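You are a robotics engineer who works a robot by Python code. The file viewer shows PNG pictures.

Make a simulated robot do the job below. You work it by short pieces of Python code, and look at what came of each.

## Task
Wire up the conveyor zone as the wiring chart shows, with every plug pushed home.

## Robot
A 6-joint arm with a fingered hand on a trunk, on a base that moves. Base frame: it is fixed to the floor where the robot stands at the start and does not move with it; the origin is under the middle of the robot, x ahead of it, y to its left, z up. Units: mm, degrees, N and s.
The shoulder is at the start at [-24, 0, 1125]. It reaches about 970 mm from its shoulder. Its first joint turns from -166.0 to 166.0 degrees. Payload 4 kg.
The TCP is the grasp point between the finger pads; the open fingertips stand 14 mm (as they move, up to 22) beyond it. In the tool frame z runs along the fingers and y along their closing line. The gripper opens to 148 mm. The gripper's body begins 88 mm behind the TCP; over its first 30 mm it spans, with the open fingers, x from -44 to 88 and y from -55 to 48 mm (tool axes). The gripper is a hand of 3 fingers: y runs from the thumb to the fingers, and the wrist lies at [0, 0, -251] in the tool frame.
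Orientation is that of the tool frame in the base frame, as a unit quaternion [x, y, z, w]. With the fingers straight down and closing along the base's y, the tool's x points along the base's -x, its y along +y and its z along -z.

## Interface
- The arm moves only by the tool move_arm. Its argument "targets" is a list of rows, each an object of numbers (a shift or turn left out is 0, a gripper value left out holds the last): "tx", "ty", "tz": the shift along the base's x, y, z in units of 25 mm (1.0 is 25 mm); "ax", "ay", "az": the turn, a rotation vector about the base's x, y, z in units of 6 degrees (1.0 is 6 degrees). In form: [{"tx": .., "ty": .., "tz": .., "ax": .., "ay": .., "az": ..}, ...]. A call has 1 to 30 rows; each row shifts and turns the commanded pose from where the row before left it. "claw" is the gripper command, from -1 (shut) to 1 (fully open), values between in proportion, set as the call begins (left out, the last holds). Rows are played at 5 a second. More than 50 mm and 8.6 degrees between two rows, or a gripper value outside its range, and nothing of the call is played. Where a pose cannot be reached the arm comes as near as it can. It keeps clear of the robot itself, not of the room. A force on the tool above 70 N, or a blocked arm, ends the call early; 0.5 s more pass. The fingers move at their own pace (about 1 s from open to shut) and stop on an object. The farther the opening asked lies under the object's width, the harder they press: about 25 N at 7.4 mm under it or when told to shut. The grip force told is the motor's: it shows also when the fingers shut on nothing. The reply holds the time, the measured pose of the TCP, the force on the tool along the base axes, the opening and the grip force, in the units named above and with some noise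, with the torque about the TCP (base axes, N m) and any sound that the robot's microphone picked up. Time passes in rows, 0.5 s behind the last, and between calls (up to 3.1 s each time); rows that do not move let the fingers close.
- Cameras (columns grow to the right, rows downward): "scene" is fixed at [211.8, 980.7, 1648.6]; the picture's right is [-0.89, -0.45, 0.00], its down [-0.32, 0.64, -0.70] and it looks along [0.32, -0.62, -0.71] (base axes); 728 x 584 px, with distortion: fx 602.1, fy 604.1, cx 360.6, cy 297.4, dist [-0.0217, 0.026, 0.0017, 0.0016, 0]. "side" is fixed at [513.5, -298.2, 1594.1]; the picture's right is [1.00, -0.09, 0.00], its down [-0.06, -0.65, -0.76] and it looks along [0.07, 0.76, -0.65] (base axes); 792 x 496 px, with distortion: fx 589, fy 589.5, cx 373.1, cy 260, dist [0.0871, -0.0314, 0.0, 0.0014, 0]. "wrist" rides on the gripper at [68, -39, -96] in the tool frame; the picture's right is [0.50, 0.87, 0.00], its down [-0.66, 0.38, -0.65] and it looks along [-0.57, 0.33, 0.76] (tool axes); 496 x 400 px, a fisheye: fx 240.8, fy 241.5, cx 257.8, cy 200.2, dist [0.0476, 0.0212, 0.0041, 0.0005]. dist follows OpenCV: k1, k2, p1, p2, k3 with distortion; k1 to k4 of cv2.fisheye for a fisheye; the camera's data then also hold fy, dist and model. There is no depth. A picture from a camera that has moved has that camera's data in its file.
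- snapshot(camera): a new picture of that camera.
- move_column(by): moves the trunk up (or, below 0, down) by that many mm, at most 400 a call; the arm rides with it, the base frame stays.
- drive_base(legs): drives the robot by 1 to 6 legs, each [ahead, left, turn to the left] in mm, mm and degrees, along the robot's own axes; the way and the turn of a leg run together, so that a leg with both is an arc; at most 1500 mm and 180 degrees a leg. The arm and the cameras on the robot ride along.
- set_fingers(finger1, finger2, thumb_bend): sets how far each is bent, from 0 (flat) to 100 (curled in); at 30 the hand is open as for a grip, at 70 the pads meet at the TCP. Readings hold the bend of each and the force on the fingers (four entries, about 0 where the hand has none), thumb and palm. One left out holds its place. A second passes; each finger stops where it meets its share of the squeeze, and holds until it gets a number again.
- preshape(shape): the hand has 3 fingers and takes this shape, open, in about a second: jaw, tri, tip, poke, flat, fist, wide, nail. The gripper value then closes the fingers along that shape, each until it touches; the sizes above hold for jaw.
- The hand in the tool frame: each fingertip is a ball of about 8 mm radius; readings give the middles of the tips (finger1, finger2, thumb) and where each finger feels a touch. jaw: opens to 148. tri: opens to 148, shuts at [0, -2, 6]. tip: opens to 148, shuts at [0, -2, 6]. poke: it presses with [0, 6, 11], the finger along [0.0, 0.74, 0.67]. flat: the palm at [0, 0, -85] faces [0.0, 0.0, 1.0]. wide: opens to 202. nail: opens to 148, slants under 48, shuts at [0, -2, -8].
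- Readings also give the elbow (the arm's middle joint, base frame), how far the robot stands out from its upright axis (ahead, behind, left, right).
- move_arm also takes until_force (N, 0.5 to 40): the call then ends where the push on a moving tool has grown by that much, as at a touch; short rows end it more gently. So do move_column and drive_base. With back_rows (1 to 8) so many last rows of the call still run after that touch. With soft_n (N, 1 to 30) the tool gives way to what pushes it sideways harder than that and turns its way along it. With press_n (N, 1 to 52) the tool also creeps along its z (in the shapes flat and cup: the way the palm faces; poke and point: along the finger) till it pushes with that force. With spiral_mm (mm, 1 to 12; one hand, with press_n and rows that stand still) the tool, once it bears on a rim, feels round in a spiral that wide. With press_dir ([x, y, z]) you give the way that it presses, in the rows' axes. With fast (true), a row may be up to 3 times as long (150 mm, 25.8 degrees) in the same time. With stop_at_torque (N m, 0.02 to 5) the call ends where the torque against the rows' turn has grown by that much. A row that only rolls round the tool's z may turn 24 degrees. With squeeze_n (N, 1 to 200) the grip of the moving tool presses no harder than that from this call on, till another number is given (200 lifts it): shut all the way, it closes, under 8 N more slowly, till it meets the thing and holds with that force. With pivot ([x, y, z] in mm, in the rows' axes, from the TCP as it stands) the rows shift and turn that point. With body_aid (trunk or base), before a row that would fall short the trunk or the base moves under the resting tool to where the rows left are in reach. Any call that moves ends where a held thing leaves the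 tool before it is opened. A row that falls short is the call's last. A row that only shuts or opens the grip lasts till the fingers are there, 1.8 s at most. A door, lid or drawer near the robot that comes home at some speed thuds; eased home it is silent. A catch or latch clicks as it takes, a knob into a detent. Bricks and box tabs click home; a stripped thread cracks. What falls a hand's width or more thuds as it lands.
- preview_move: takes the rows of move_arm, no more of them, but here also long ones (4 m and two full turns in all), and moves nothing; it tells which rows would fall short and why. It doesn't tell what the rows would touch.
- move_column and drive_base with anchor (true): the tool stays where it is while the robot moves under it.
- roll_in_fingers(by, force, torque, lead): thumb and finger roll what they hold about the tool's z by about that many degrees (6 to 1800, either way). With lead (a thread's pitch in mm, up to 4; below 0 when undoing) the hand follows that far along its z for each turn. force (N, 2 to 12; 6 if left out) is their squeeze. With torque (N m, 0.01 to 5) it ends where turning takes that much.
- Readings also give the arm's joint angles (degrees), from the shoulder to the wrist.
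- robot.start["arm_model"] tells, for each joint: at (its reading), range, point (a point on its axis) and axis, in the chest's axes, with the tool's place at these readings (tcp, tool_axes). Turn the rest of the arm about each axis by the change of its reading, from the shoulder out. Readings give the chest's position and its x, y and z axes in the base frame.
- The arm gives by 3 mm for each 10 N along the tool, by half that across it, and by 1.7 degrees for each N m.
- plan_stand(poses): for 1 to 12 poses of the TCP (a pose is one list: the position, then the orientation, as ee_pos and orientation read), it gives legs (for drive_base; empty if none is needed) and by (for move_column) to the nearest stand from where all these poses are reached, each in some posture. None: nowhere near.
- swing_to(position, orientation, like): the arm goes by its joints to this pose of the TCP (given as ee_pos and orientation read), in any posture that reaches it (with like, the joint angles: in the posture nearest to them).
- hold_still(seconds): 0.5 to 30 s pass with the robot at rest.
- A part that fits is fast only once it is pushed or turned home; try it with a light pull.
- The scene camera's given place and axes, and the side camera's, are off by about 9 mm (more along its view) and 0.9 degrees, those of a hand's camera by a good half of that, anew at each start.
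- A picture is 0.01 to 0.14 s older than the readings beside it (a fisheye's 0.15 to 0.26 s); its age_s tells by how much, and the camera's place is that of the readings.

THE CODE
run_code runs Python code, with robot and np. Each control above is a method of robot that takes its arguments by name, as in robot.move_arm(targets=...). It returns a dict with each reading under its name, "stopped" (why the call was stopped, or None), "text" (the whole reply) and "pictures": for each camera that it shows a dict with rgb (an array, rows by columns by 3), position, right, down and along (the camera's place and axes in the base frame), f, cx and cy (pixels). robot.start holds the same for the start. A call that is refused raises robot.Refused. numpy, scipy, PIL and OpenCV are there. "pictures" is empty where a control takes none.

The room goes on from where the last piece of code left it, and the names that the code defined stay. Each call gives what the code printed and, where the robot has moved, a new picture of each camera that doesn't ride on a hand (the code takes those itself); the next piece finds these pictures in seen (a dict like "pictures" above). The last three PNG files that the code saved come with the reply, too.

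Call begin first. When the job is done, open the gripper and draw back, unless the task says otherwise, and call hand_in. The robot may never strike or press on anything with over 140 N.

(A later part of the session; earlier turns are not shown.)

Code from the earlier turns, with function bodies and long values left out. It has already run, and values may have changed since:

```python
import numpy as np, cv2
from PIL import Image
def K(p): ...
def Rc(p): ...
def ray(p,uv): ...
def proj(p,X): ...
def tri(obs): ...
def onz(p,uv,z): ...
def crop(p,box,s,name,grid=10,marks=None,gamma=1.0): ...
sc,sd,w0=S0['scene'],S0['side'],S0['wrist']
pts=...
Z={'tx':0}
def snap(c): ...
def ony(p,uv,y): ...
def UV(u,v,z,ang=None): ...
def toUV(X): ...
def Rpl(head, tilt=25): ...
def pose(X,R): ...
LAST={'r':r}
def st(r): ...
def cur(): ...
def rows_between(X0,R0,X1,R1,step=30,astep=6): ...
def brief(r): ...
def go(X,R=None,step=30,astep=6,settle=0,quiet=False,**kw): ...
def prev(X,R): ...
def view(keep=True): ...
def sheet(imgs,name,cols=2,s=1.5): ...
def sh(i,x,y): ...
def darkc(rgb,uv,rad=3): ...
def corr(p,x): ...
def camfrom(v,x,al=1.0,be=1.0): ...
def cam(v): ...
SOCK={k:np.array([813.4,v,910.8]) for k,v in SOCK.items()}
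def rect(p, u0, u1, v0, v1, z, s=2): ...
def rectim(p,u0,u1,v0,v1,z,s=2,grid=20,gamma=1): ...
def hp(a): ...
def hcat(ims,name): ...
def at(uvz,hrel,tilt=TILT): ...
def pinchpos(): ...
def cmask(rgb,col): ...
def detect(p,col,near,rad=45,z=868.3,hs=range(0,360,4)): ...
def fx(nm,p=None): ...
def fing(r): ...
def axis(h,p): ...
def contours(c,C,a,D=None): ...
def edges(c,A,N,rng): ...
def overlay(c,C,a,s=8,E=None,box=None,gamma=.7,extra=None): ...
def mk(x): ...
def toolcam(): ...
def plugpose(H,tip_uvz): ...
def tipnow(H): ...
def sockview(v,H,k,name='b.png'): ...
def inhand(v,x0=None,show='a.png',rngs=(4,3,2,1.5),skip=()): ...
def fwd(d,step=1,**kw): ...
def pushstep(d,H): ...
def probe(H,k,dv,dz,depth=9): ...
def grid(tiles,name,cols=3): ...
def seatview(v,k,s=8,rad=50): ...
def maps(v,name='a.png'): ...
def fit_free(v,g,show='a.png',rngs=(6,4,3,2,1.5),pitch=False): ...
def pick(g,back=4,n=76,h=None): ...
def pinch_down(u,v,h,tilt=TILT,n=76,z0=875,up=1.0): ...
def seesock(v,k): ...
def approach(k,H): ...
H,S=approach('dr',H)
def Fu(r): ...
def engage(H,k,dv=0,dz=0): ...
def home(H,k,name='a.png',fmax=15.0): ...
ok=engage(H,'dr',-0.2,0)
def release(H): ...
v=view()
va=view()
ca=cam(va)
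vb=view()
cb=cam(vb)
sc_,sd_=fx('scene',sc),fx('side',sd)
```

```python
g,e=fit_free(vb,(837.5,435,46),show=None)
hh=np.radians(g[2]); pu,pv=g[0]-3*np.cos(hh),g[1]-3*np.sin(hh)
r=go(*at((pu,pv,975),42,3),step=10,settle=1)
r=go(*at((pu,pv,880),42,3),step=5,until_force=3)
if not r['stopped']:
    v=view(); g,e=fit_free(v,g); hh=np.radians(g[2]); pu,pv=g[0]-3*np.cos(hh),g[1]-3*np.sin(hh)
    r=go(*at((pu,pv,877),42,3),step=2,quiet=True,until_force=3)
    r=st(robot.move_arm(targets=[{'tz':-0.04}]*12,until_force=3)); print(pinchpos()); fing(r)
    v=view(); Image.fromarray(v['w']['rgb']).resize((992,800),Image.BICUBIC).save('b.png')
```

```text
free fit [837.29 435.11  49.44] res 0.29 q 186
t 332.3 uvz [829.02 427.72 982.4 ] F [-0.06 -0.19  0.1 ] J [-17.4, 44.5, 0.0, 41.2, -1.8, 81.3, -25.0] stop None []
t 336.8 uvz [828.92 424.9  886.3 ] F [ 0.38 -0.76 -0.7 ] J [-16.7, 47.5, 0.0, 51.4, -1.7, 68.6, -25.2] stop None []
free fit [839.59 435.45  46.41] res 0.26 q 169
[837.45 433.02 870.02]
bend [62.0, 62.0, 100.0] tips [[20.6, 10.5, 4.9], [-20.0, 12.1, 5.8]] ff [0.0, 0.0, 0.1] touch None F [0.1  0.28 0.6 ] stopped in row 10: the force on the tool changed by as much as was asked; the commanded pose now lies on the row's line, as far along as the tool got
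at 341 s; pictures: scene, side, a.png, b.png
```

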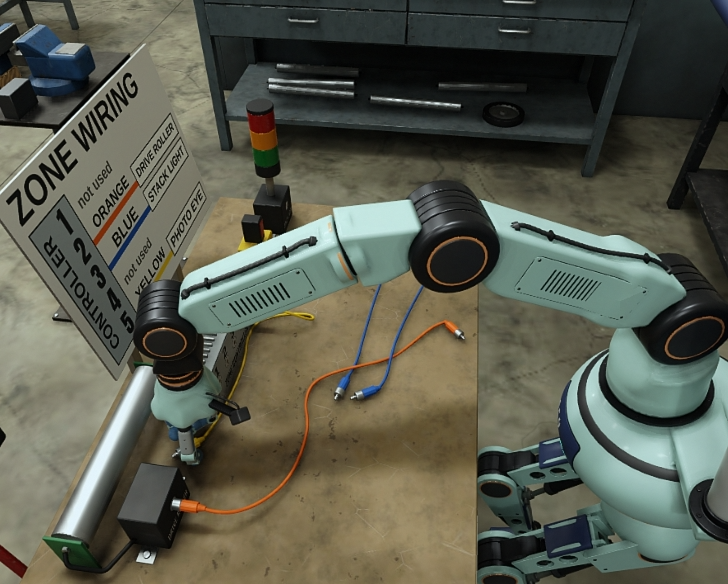

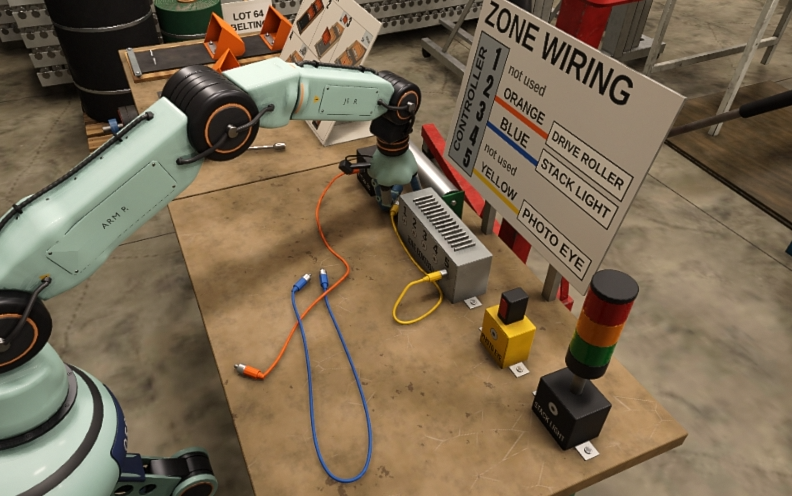

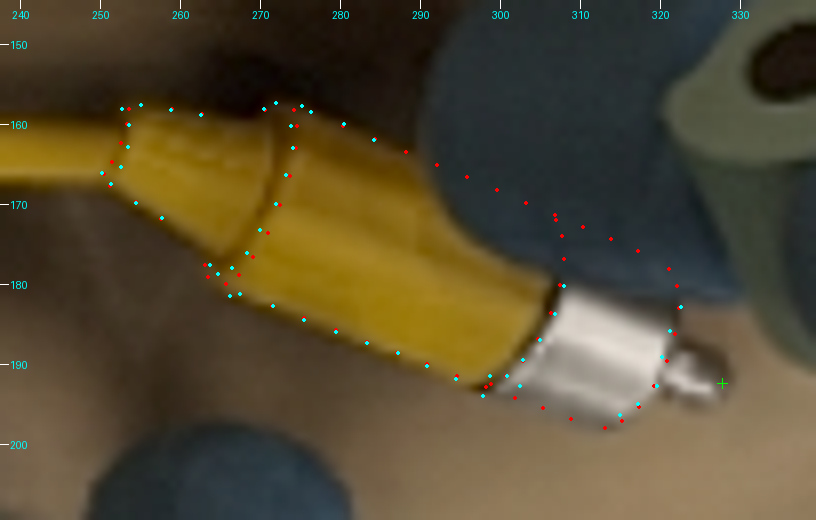

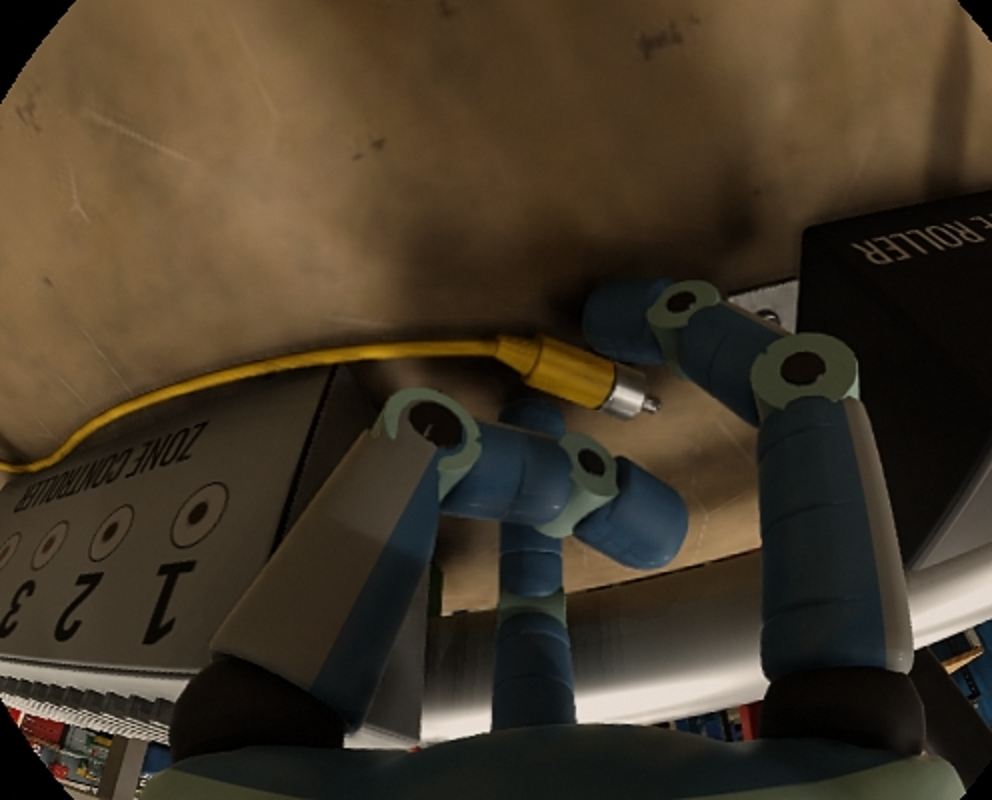

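```python
r=st(robot.move_arm(targets=[{'tz':0.02},Z]))
r=st(robot.set_fingers(finger1=74,finger2=74)); fing(r)
r=st(robot.move_arm(targets=[{'tz':0.15}]*3)); fing(r)
if min(r['finger forces'][:2])>2:
    r=go(*at((780,432,884),48,3),step=6,until_force=4)
    if not r['stopped']:
        r=go(*at((735,415,880),62,3),step=8); fing(r)
        r=st(robot.move_arm(targets=[{'tz':-0.05}]*12,until_force=3)); print(pinchpos())
        r=st(robot.move_arm(targets=[{'tz':0.04}]))
        r=st(robot.set_fingers(finger1=62,finger2=62)); fing(r)
        p_=pinchpos(); r=go(*at((p_[0],p_[1],873),62,25),step=5,astep=4)
        v=view(); g,e=fit_free(v,(p_[0],p_[1],64))
        Image.fromarray(v['w']['rgb']).resize((992,800),Image.BICUBIC).save('b.png')
```

```text
bend [67.0, 68.0, 100.0] tips [[12.9, 3.9, 6.2], [-12.4, 3.5, 6.4]] ff [6.8, 6.4, 0.1] touch [[6.6, 3.3, 7.0], [-7.2, 2.7, 7.8], None] F [-0.08  0.21  0.25] None
bend [67.0, 68.0, 100.0] tips [[12.9, 3.9, 6.2], [-12.4, 3.5, 6.4]] ff [6.4, 6.1, 0.0] touch [[6.5, 3.6, 7.5], [-6.0, 2.9, 8.4], None] F [-0.22 -0.03 -0.8 ] None
t 346.9 uvz [772.73 425.03 889.5 ] F [ 0.47 -0.16  0.  ] J [-18.1, 37.4, 0.0, 70.9, -1.9, 59.6, -29.5] stop None []
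t 348.5 uvz [730.33 406.91 886.7 ] F [-0.6  -0.85 -0.6 ] J [-17.4, 30.4, 0.0, 84.7, -1.1, 52.3, -44.5] stop None []
bend [67.0, 68.0, 100.0] tips [[11.3, 4.2, 5.7], [-12.4, 3.5, 6.4]] ff [6.3, 6.1, 0.0] touch [[6.9, 4.2, 7.3], [-6.1, 3.3, 7.5], None] F [-0.6  -0.85 -0.6 ] None
[736.61 415.25 869.94]
bend [62.0, 62.0, 100.0] tips [[20.3, 10.8, 6.1], [-20.3, 10.6, 6.7]] ff [0.0, 0.0, 0.1] touch None F [ 0.1  -0.02  0.01] None
t 354.4 uvz [730.52 405.58 873.8 ] F [-0.25 -0.13  0.3 ] J [-9.5, 25.6, 0.0, 100.3, 34.4, 33.1, -80.4] stop None []
free fit [733.93 414.73  63.83] res 0.29 q 180
at 355 s; pictures: scene, side, a.png, b.png
```

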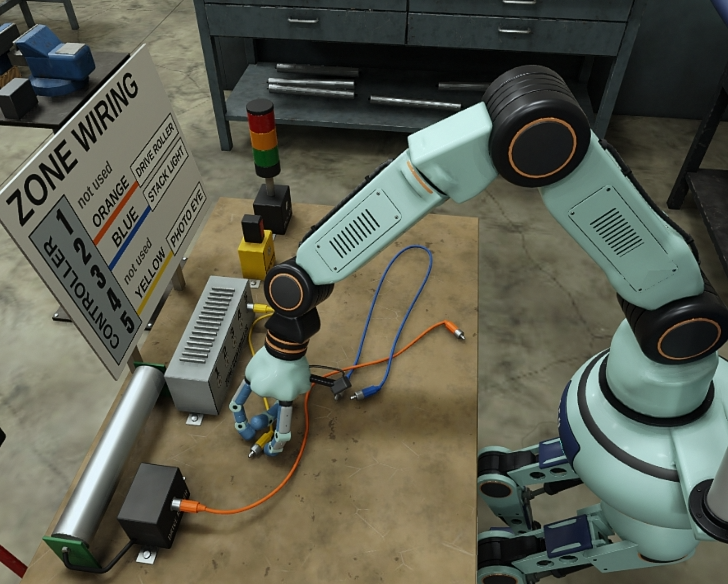

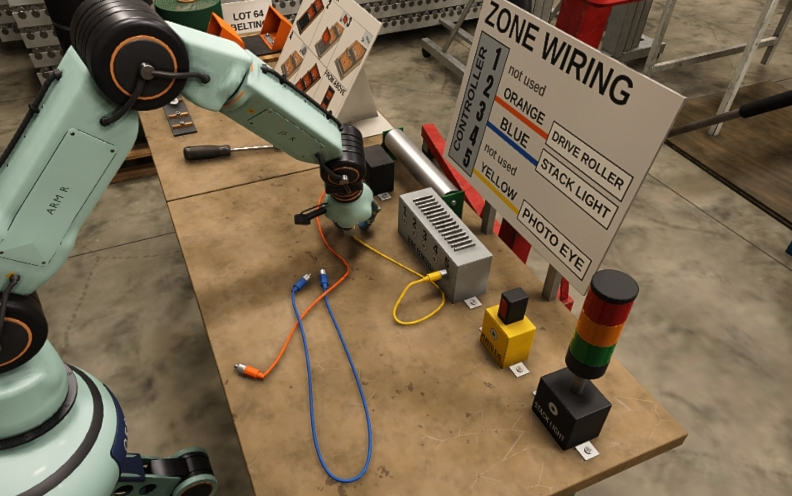

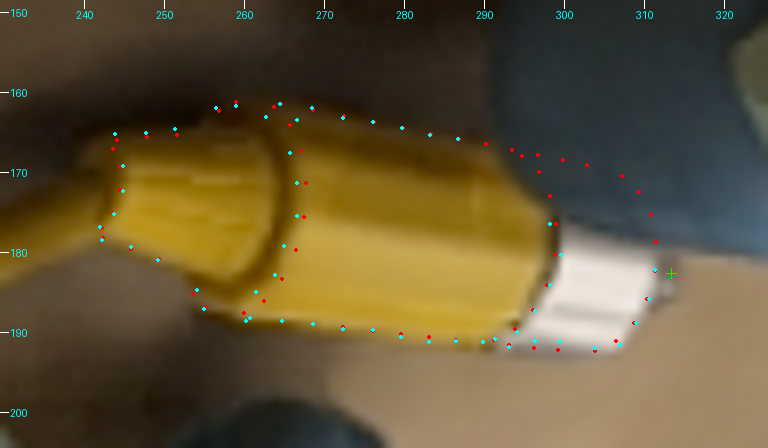

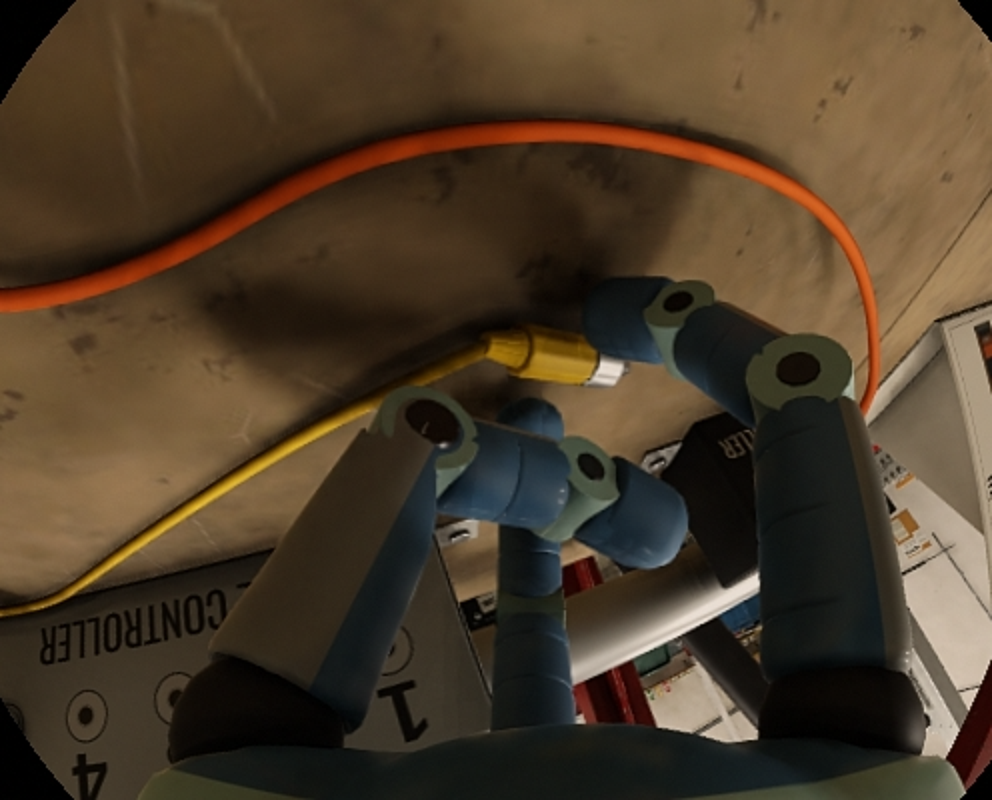

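```python
r=pick(g,back=3.5)
v=view(); H=inhand(v,show='b.png')
ims=[]
if min(r['finger forces'][:2])>4:
    for p_,h in [((670,340,1000),55),((610,230,1070),30),((590,90,1070),0)]:
        r=go(*at(p_,h),step=10,astep=4,until_force=3); fing(r)
        ims.append(crop(snap('scene'),(180,180,460,460),2,None,0)); ims.append(crop(snap('side'),(260,150,540,430),2,None,0))
        if r['stopped']: break
    grid(ims[0::2]+ims[1::2],'a.png',len(ims)//2)
```

```text
touch at [733.68 412.11 868.67] [0.7, 0.0] True
  now [732.1  412.11 870.47] [0.0, 0.0]
bend [69.0, 69.0, 100.0] tips [[11.6, 2.3, 4.3], [-12.0, 1.4, 2.6]] ff [9.1, 8.9, 0.0] touch [[7.5, 2.3, 5.0], [-6.3, 2.3, 3.9], None] F [-0.1   0.51  1.48] None
bend [69.0, 70.0, 100.0] tips [[11.6, 2.3, 4.3], [-12.0, 1.4, 2.6]] ff [7.9, 8.4, 0.0] touch [[7.0, 2.3, 6.5], [-6.1, 2.1, 4.4], None] F [-0.03 -0.41 -1.  ] None
C [0.13 3.96 7.57] yaw,pitch [ 0.67 -1.19] tip [ 0.51 32.67 21.69] mid [0.4 1.8 5.5] res 0.31 n 41
t 367.9 uvz [ 663.74  332.25 1002.1 ] F [ 0.44 -0.89 -0.6 ] J [-1.9, 4.0, 0.0, 110.6, 29.2, 43.7, -73.4] stop None []
bend [69.0, 70.0, 100.0] tips [[11.6, 2.3, 4.3], [-11.1, 1.5, 3.1]] ff [7.7, 8.2, 0.1] touch [[6.8, 2.0, 6.0], [-6.2, 2.0, 4.8], None] F [ 0.44 -0.89 -0.6 ] None
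t 374.1 uvz [ 600.88  223.84 1071.5 ] F [-0.54 -0.03 -0.9 ] J [11.8, -13.1, 0.0, 119.4, 25.7, 47.1, -56.5] stop None []
bend [69.0, 70.0, 100.0] tips [[11.6, 2.3, 4.3], [-11.1, 1.5, 3.1]] ff [7.7, 8.0, 0.0] touch [[7.2, 1.7, 6.4], [-5.9, 2.3, 5.9], None] F [-0.54 -0.03 -0.9 ] None
t 380.0 uvz [ 581.01   89.87 1071.5 ] F [-0.   -0.63 -0.8 ] J [28.8, -13.7, 0.0, 121.0, 24.0, 43.1, -42.2] stop None []
bend [69.0, 70.0, 100.0] tips [[11.6, 2.3, 4.3], [-11.1, 1.5, 3.1]] ff [7.5, 8.1, 0.1] touch [[7.4, 2.5, 5.9], [-6.4, 1.1, 4.9], None] F [-0.   -0.63 -0.8 ] None
at 380 s; pictures: scene, side, b.png, a.png
```

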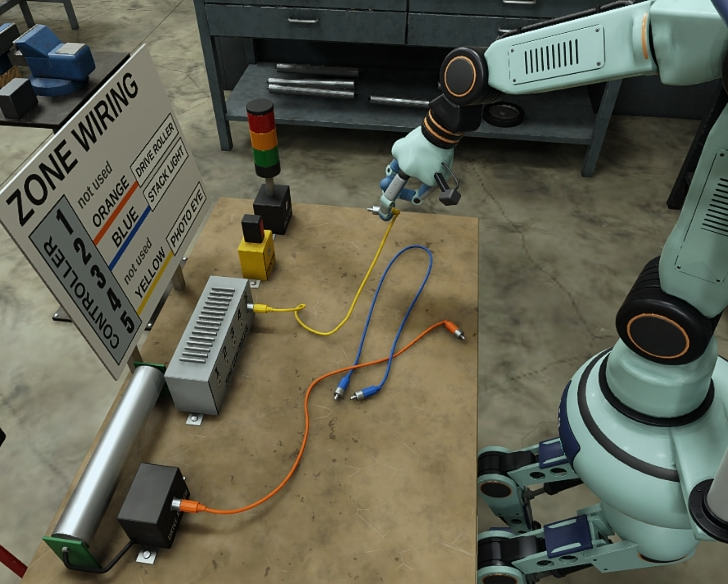

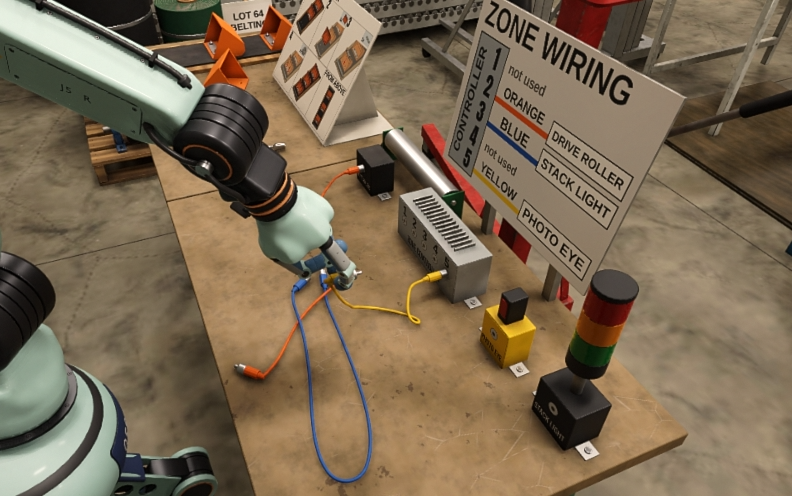

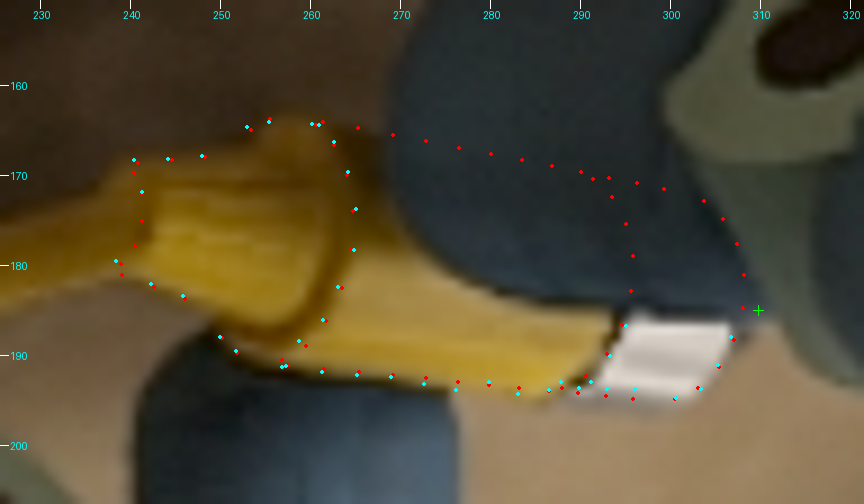

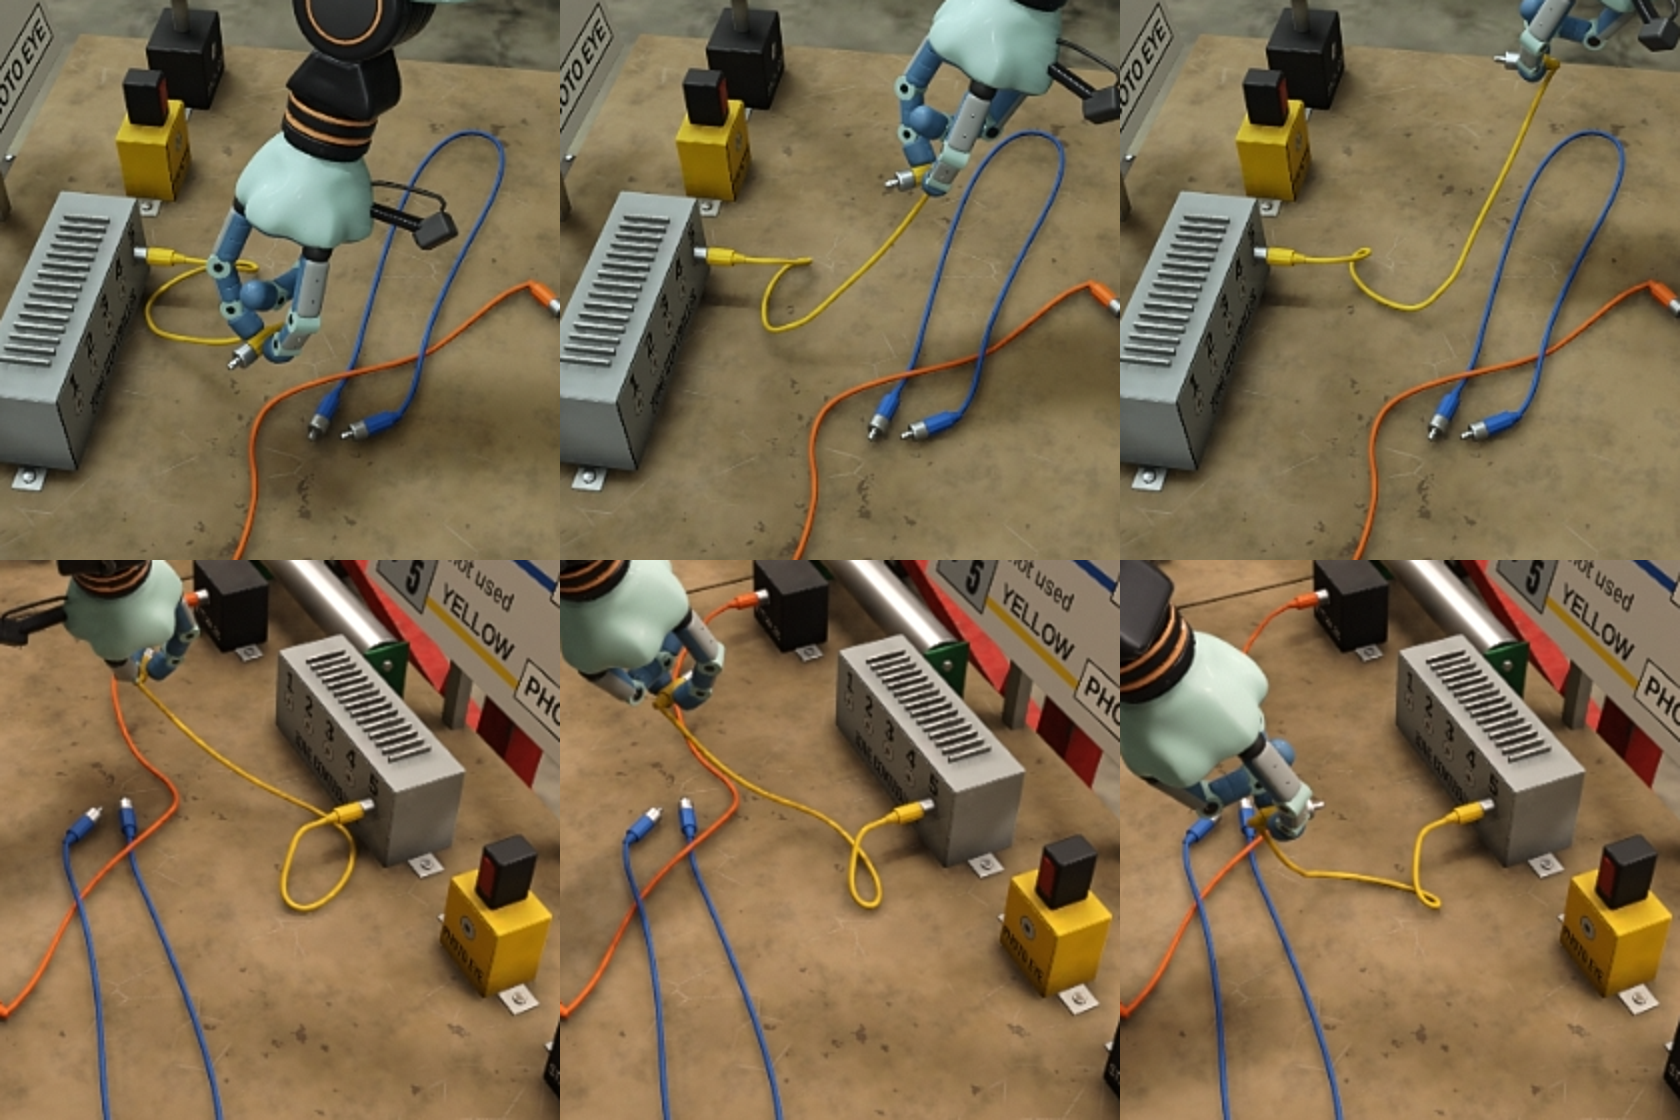

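```python
ims=[]
for p_,h in [((575,50,1120),-10),((565,25,1150),-20)]:
    r=go(*at(p_,h),step=6,astep=4,until_force=2.5); fing(r)
    ims.append(crop(snap('scene'),(180,130,460,410),2,None,0)); ims.append(crop(snap('side'),(260,170,540,450),2,None,0))
    if r['stopped']: break
grid(ims[0::2]+ims[1::2],'b.png',len(ims)//2)
r=go(*at((680,30,980),0),step=15)
r=go(*at((735,40,920),0),step=15)
H,S=approach('pe',H)
```

```text
t 383.1 uvz [ 563.29   51.63 1122.1 ] F [-0.38 -1.14 -0.4 ] J [35.1, -15.8, 0.0, 114.8, 20.7, 51.0, -34.3] stop None []
bend [69.0, 70.0, 100.0] tips [[11.6, 2.3, 4.3], [-11.1, 1.5, 3.1]] ff [7.5, 7.9, 0.1] touch [[6.4, 1.8, 5.3], [-6.0, 1.2, 4.8], None] F [-0.38 -1.14 -0.4 ] None
t 385.2 uvz [ 554.46   27.91 1153.  ] F [-0.7  -0.19  0.7 ] J [37.2, -16.5, 0.0, 110.8, 16.2, 54.1, -22.6] stop None []
bend [69.0, 70.0, 100.0] tips [[11.6, 2.3, 4.3], [-11.1, 1.5, 3.1]] ff [7.5, 7.8, 0.1] touch [[6.6, 2.5, 6.0], [-6.6, 1.5, 5.5], None] F [-0.7  -0.19  0.7 ] None
t 388.6 uvz [669.71  32.38 980.  ] F [ 0.35  0.41 -0.8 ] J [29.0, 7.9, 0.0, 111.0, 31.3, 33.1, -51.3] stop None []
t 390.2 uvz [723.74  38.36 922.4 ] F [ 0.06 -0.76 -0.4 ] J [24.2, 18.6, 0.0, 104.4, 30.5, 27.8, -48.0] stop None []
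t 391.3 uvz [752.25  44.7  907.7 ] F [-0.16 -0.47 -0.7 ] J [22.2, 22.2, 0.0, 101.1, 30.9, 25.3, -46.3] stop None []
bend [69.0, 70.0, 100.0] tips [[11.6, 2.3, 4.3], [-11.1, 1.5, 3.1]] ff [7.4, 7.8, 0.0] touch [[6.5, 2.1, 5.9], [-6.7, 0.7, 4.6], None] F [ 0.38  0.37 -0.45] None
C [-0.04  3.83  7.75] yaw,pitch [-2.   -0.76] tip [-1.15 32.63 21.65] mid [-0.1   1.4   5.25] res 0.23 n 42
socket seen [ 0.   -1.24 -1.58] px [-2.27 -0.6 ]
at 392 s; pictures: scene, side, b.png, a.png
```

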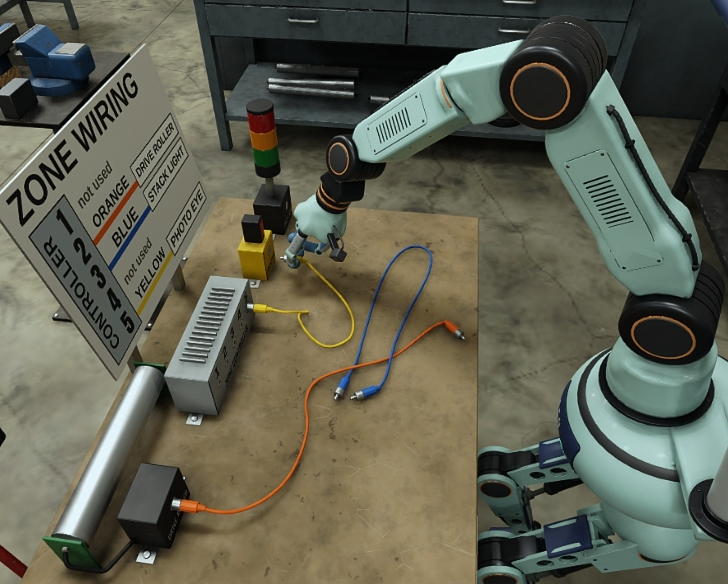

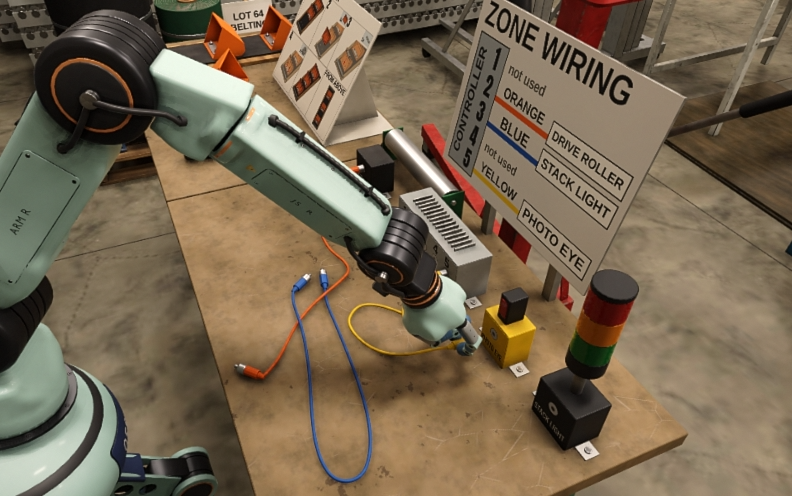

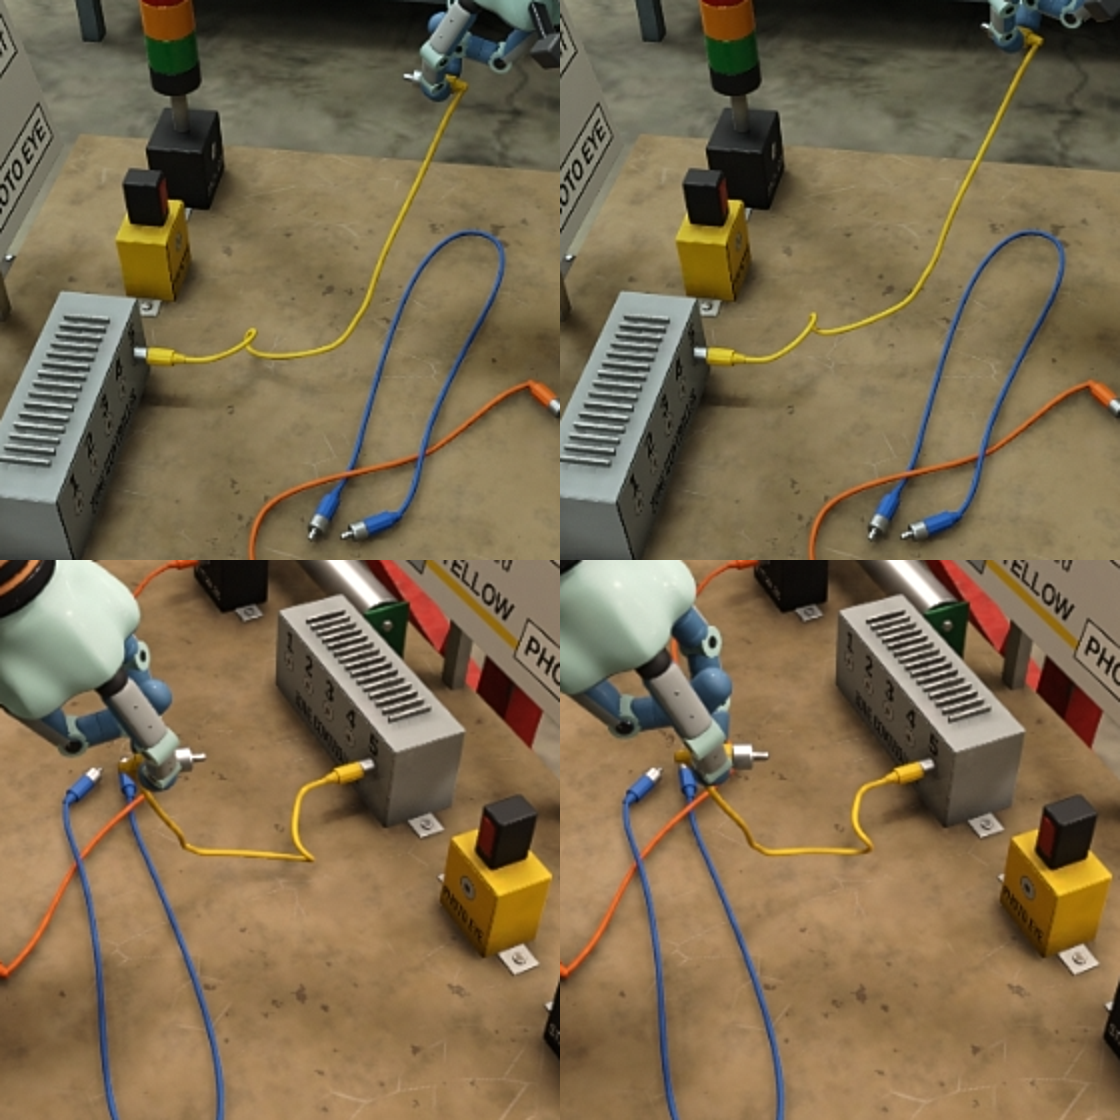

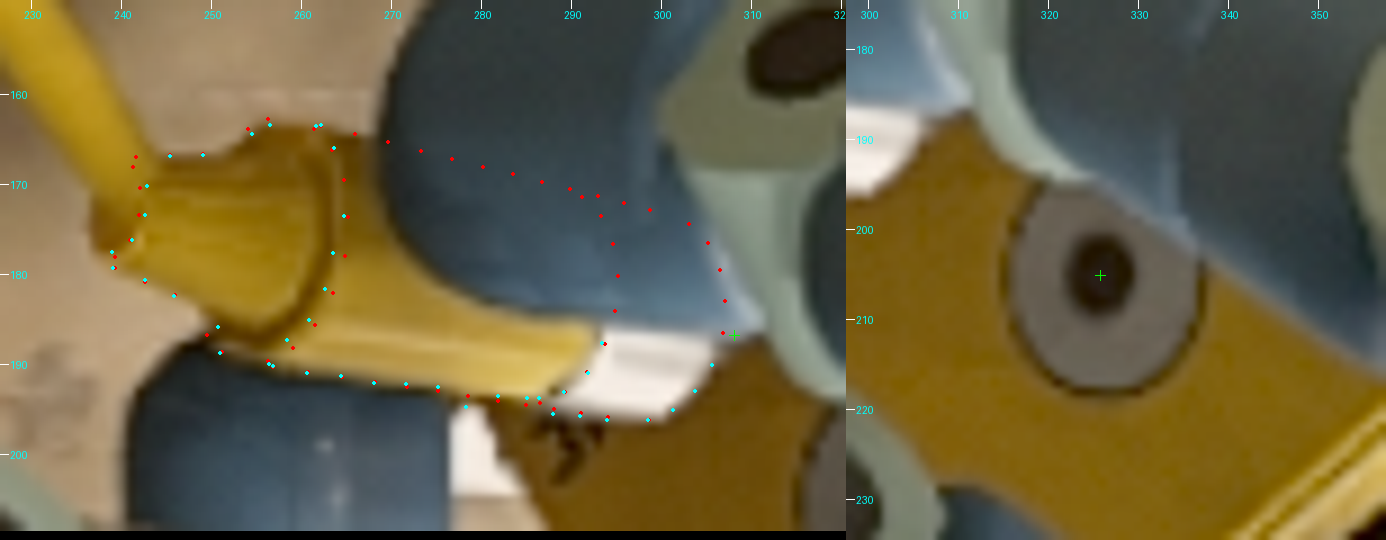

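```python
def home(H,k,name='a.png'):
    r=pushstep(6,H)
    r=st(robot.set_fingers(finger1=80,finger2=80)); fing(r)
    tiles=[];sn=0
    for i in range(15):
        r=pushstep(2,H)
        if sn or 'snap' in r['text']: sn+=1
        if sn or Fu(r)<-11:
            vv=view(); tiles.append(crop(cam(vv),(220,145,320,210),6,None,10,None,.45))
            if not sn and 'snap' in vv['r']['text']: sn=1
        if r['stopped'] or Fu(r)<-16.5 or sn>=5 or (sn>=3 and Fu(r)<-12.5): break
    if tiles: grid(tiles[-9:],name)
    print('snap',sn); return sn
ok=engage(H,'pe',-0.6,-0.9); print('engaged',ok)
if ok: sn=home(H,'pe')
```

```text
probe -0.6 -0.9 tip [ 2.77 -2.37  0.05] F [-0.69  0.35 -0.39] contact u 2.3 True
tip [817.89  33.79 910.95] F [-4.08  0.04 -0.26] ft [0.2  0.25 3.2 ] ff [7.7, 8.0] [] None
tip [819.95  34.26 910.75] F [-5.96  0.09 -0.33] ft [-0.65 -0.85  2.9 ] ff [8.1, 8.1] [] None
tip [822.89  32.96 912.15] F [-5.91 -0.19 -0.24] ft [ 0.5  -1.05  2.05] ff [8.2, 8.4] [] None
tip [825.35  34.37 909.58] F [-6.69 -0.21  0.04] ft [ 0.2  -0.95  1.75] ff [8.7, 8.9] [] None
tip [824.38  33.99 911.2 ] F [-2.5  -0.15 -0.98] ft [-0.25 -1.3   2.55] ff [9.0, 9.0] [] None
tip [823.37  34.12 910.1 ] F [-0.83  0.03  0.75] ft [0.1  1.1  3.15] ff [9.1, 9.0] [] None
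tip [820.65  33.88 910.4 ] F [1.22 0.21 0.06] ft [0.7  2.15 3.15] ff [9.0, 8.8] [] None
tip [819.17  33.83 910.44] F [2.49 0.64 0.54] ft [0.95 3.15 3.85] ff [8.5, 7.7] [] None
engaged True
tip [823.54  34.03 911.88] F [-3.62 -0.19  0.16] ft [0.15 0.45 2.9 ] ff [7.8, 7.9] [] None
bend [70.0, 71.0, 100.0] tips [[11.4, -0.2, 2.4], [-10.8, -1.1, 3.1]] ff [10.7, 11.0, 0.1] touch [[6.4, 1.5, 11.4], [-5.7, 0.9, 10.7], None] F [-2.47 -0.32  0.11] None
tip [824.75  35.1  911.58] F [-4.02 -0.88  0.13] ft [ 0.3 -1.3  2.4] ff [10.8, 10.9] [] None
tip [826.48  33.98 911.38] F [-5.94 -0.37  0.63] ft [-0.45 -2.7   1.9 ] ff [11.0, 11.1] [] None
tip [827.32  33.74 911.79] F [-7.6   0.11  0.5 ] ft [ 0.85 -2.6   0.9 ] ff [11.3, 11.1] [] None
tip [830.85  34.1  912.38] F [-5.4   0.45  1.12] ft [-0.2  -2.85  1.2 ] ff [11.1, 10.1] [] None
tip [830.63  34.38 910.78] F [-6.65 -0.07  1.11] ft [-0.25 -3.5   0.7 ] ff [11.3, 14.2] [] None
tip [832.44  33.69 911.74] F [-8.97 -0.86  2.43] ft [-0.15 -3.65  1.75] ff [11.8, 15.6] [] None
tip [834.57  34.58 911.09] F [-10.41  -0.61   2.  ] ft [ 0.5  -5.4   0.45] ff [12.3, 16.3] [] None
tip [835.51  32.99 911.39] F [-12.01  -0.26   1.62] ft [ 0.2  -5.35  0.2 ] ff [17.0, 17.2] [] None
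tip [835.63  35.06 910.98] F [-13.41   0.3    1.73] ft [ 0.55 -6.75  0.3 ] ff [18.2, 17.3] [] None
tip [838.12  32.96 911.18] F [-15.47   0.34   2.25] ft [ 1.1 -8.  -0.5] ff [19.1, 18.0] [] None
tip [839.09  33.92 911.01] F [-17.46  -0.76   2.64] ft [ 0.5 -9.8 -1.2] ff [19.6, 20.2] [] None
snap 0
at 423 s; pictures: scene, side, a.png
```

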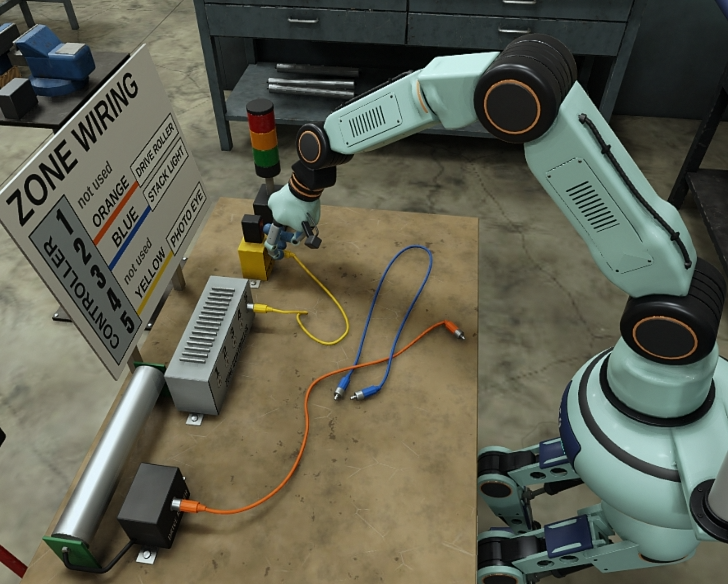

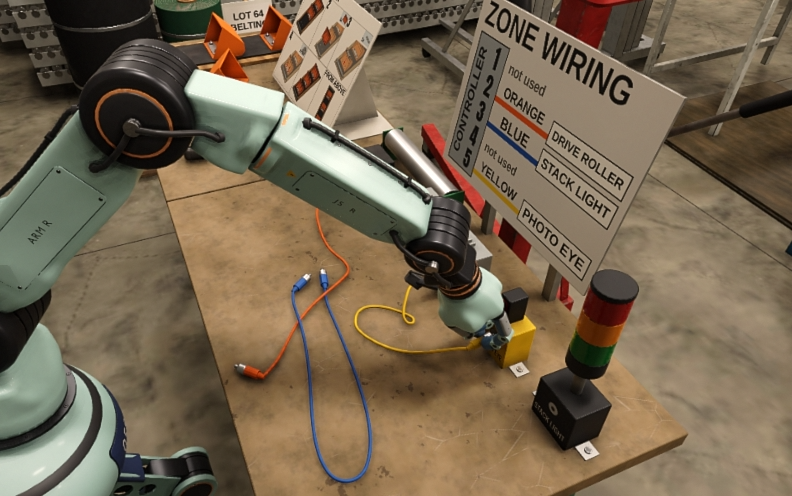

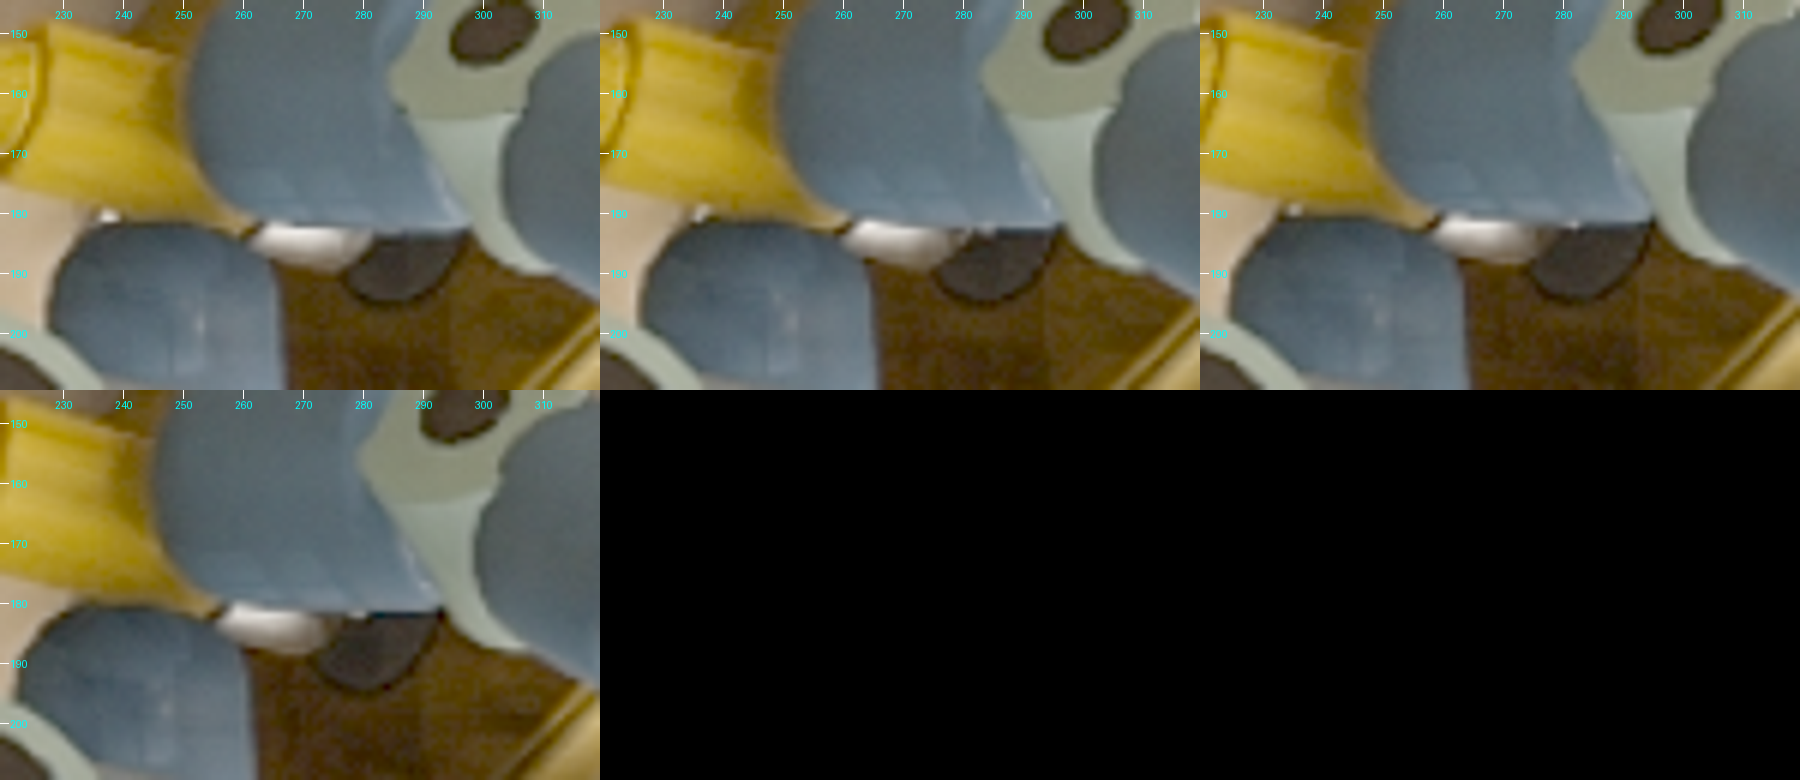

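```python
for i in range(6):
    r=pushstep(-min(5,max(2,-Fu(LAST['r'])*0.4)),H)
    if Fu(r)>-3: break
v=view(); fing(v['r'])
H2=inhand(v,[0,-10,4,-2,5],rngs=(7,5,3,2,1.5)); print(tipnow(H2)); ms=sockview(v,H2,'pe')
```

```text
tip [836.82  34.64 911.43] F [-9.86 -0.03  3.01] ft [-0.05 -7.7  -1.4 ] ff [18.2, 18.1] [] None
tip [834.58  33.48 910.68] F [-6.49 -0.8   1.93] ft [ 0.2  -5.25  0.5 ] ff [16.9, 17.4] [] None
tip [832.39  34.02 910.93] F [-4.17 -0.48  0.85] ft [ 0.2  -3.55  0.95] ff [16.1, 16.4] [] None
tip [831.58  33.77 912.14] F [-3.1   0.05  1.44] ft [ 0.3 -2.8  2.1] ff [16.2, 16.4] [] None
tip [830.16  34.24 911.04] F [-1.   -0.31  0.68] ft [ 0.5  -1.35  1.8 ] ff [15.3, 16.1] [] None
bend [71.0, 71.0, 100.0] tips [[11.1, -2.2, 1.7], [-10.1, -0.5, 1.9]] ff [15.2, 16.2, 0.0] touch [[7.5, -0.1, 8.6], [-5.8, -0.1, 8.7], None] F [-2.63 -0.12  0.28] None
C [-0.39 -8.12  8.87] yaw,pitch [ 8.12 15.18] tip [ 3.97 23.13 14.2 ] mid [ 0.85 -0.1   8.65] res 0.31 n 40
(array([818.28,  38.9 , 913.75]), array([0.95, 0.17, 0.27]))
at 429 s; pictures: scene, side, a.png, b.png
```

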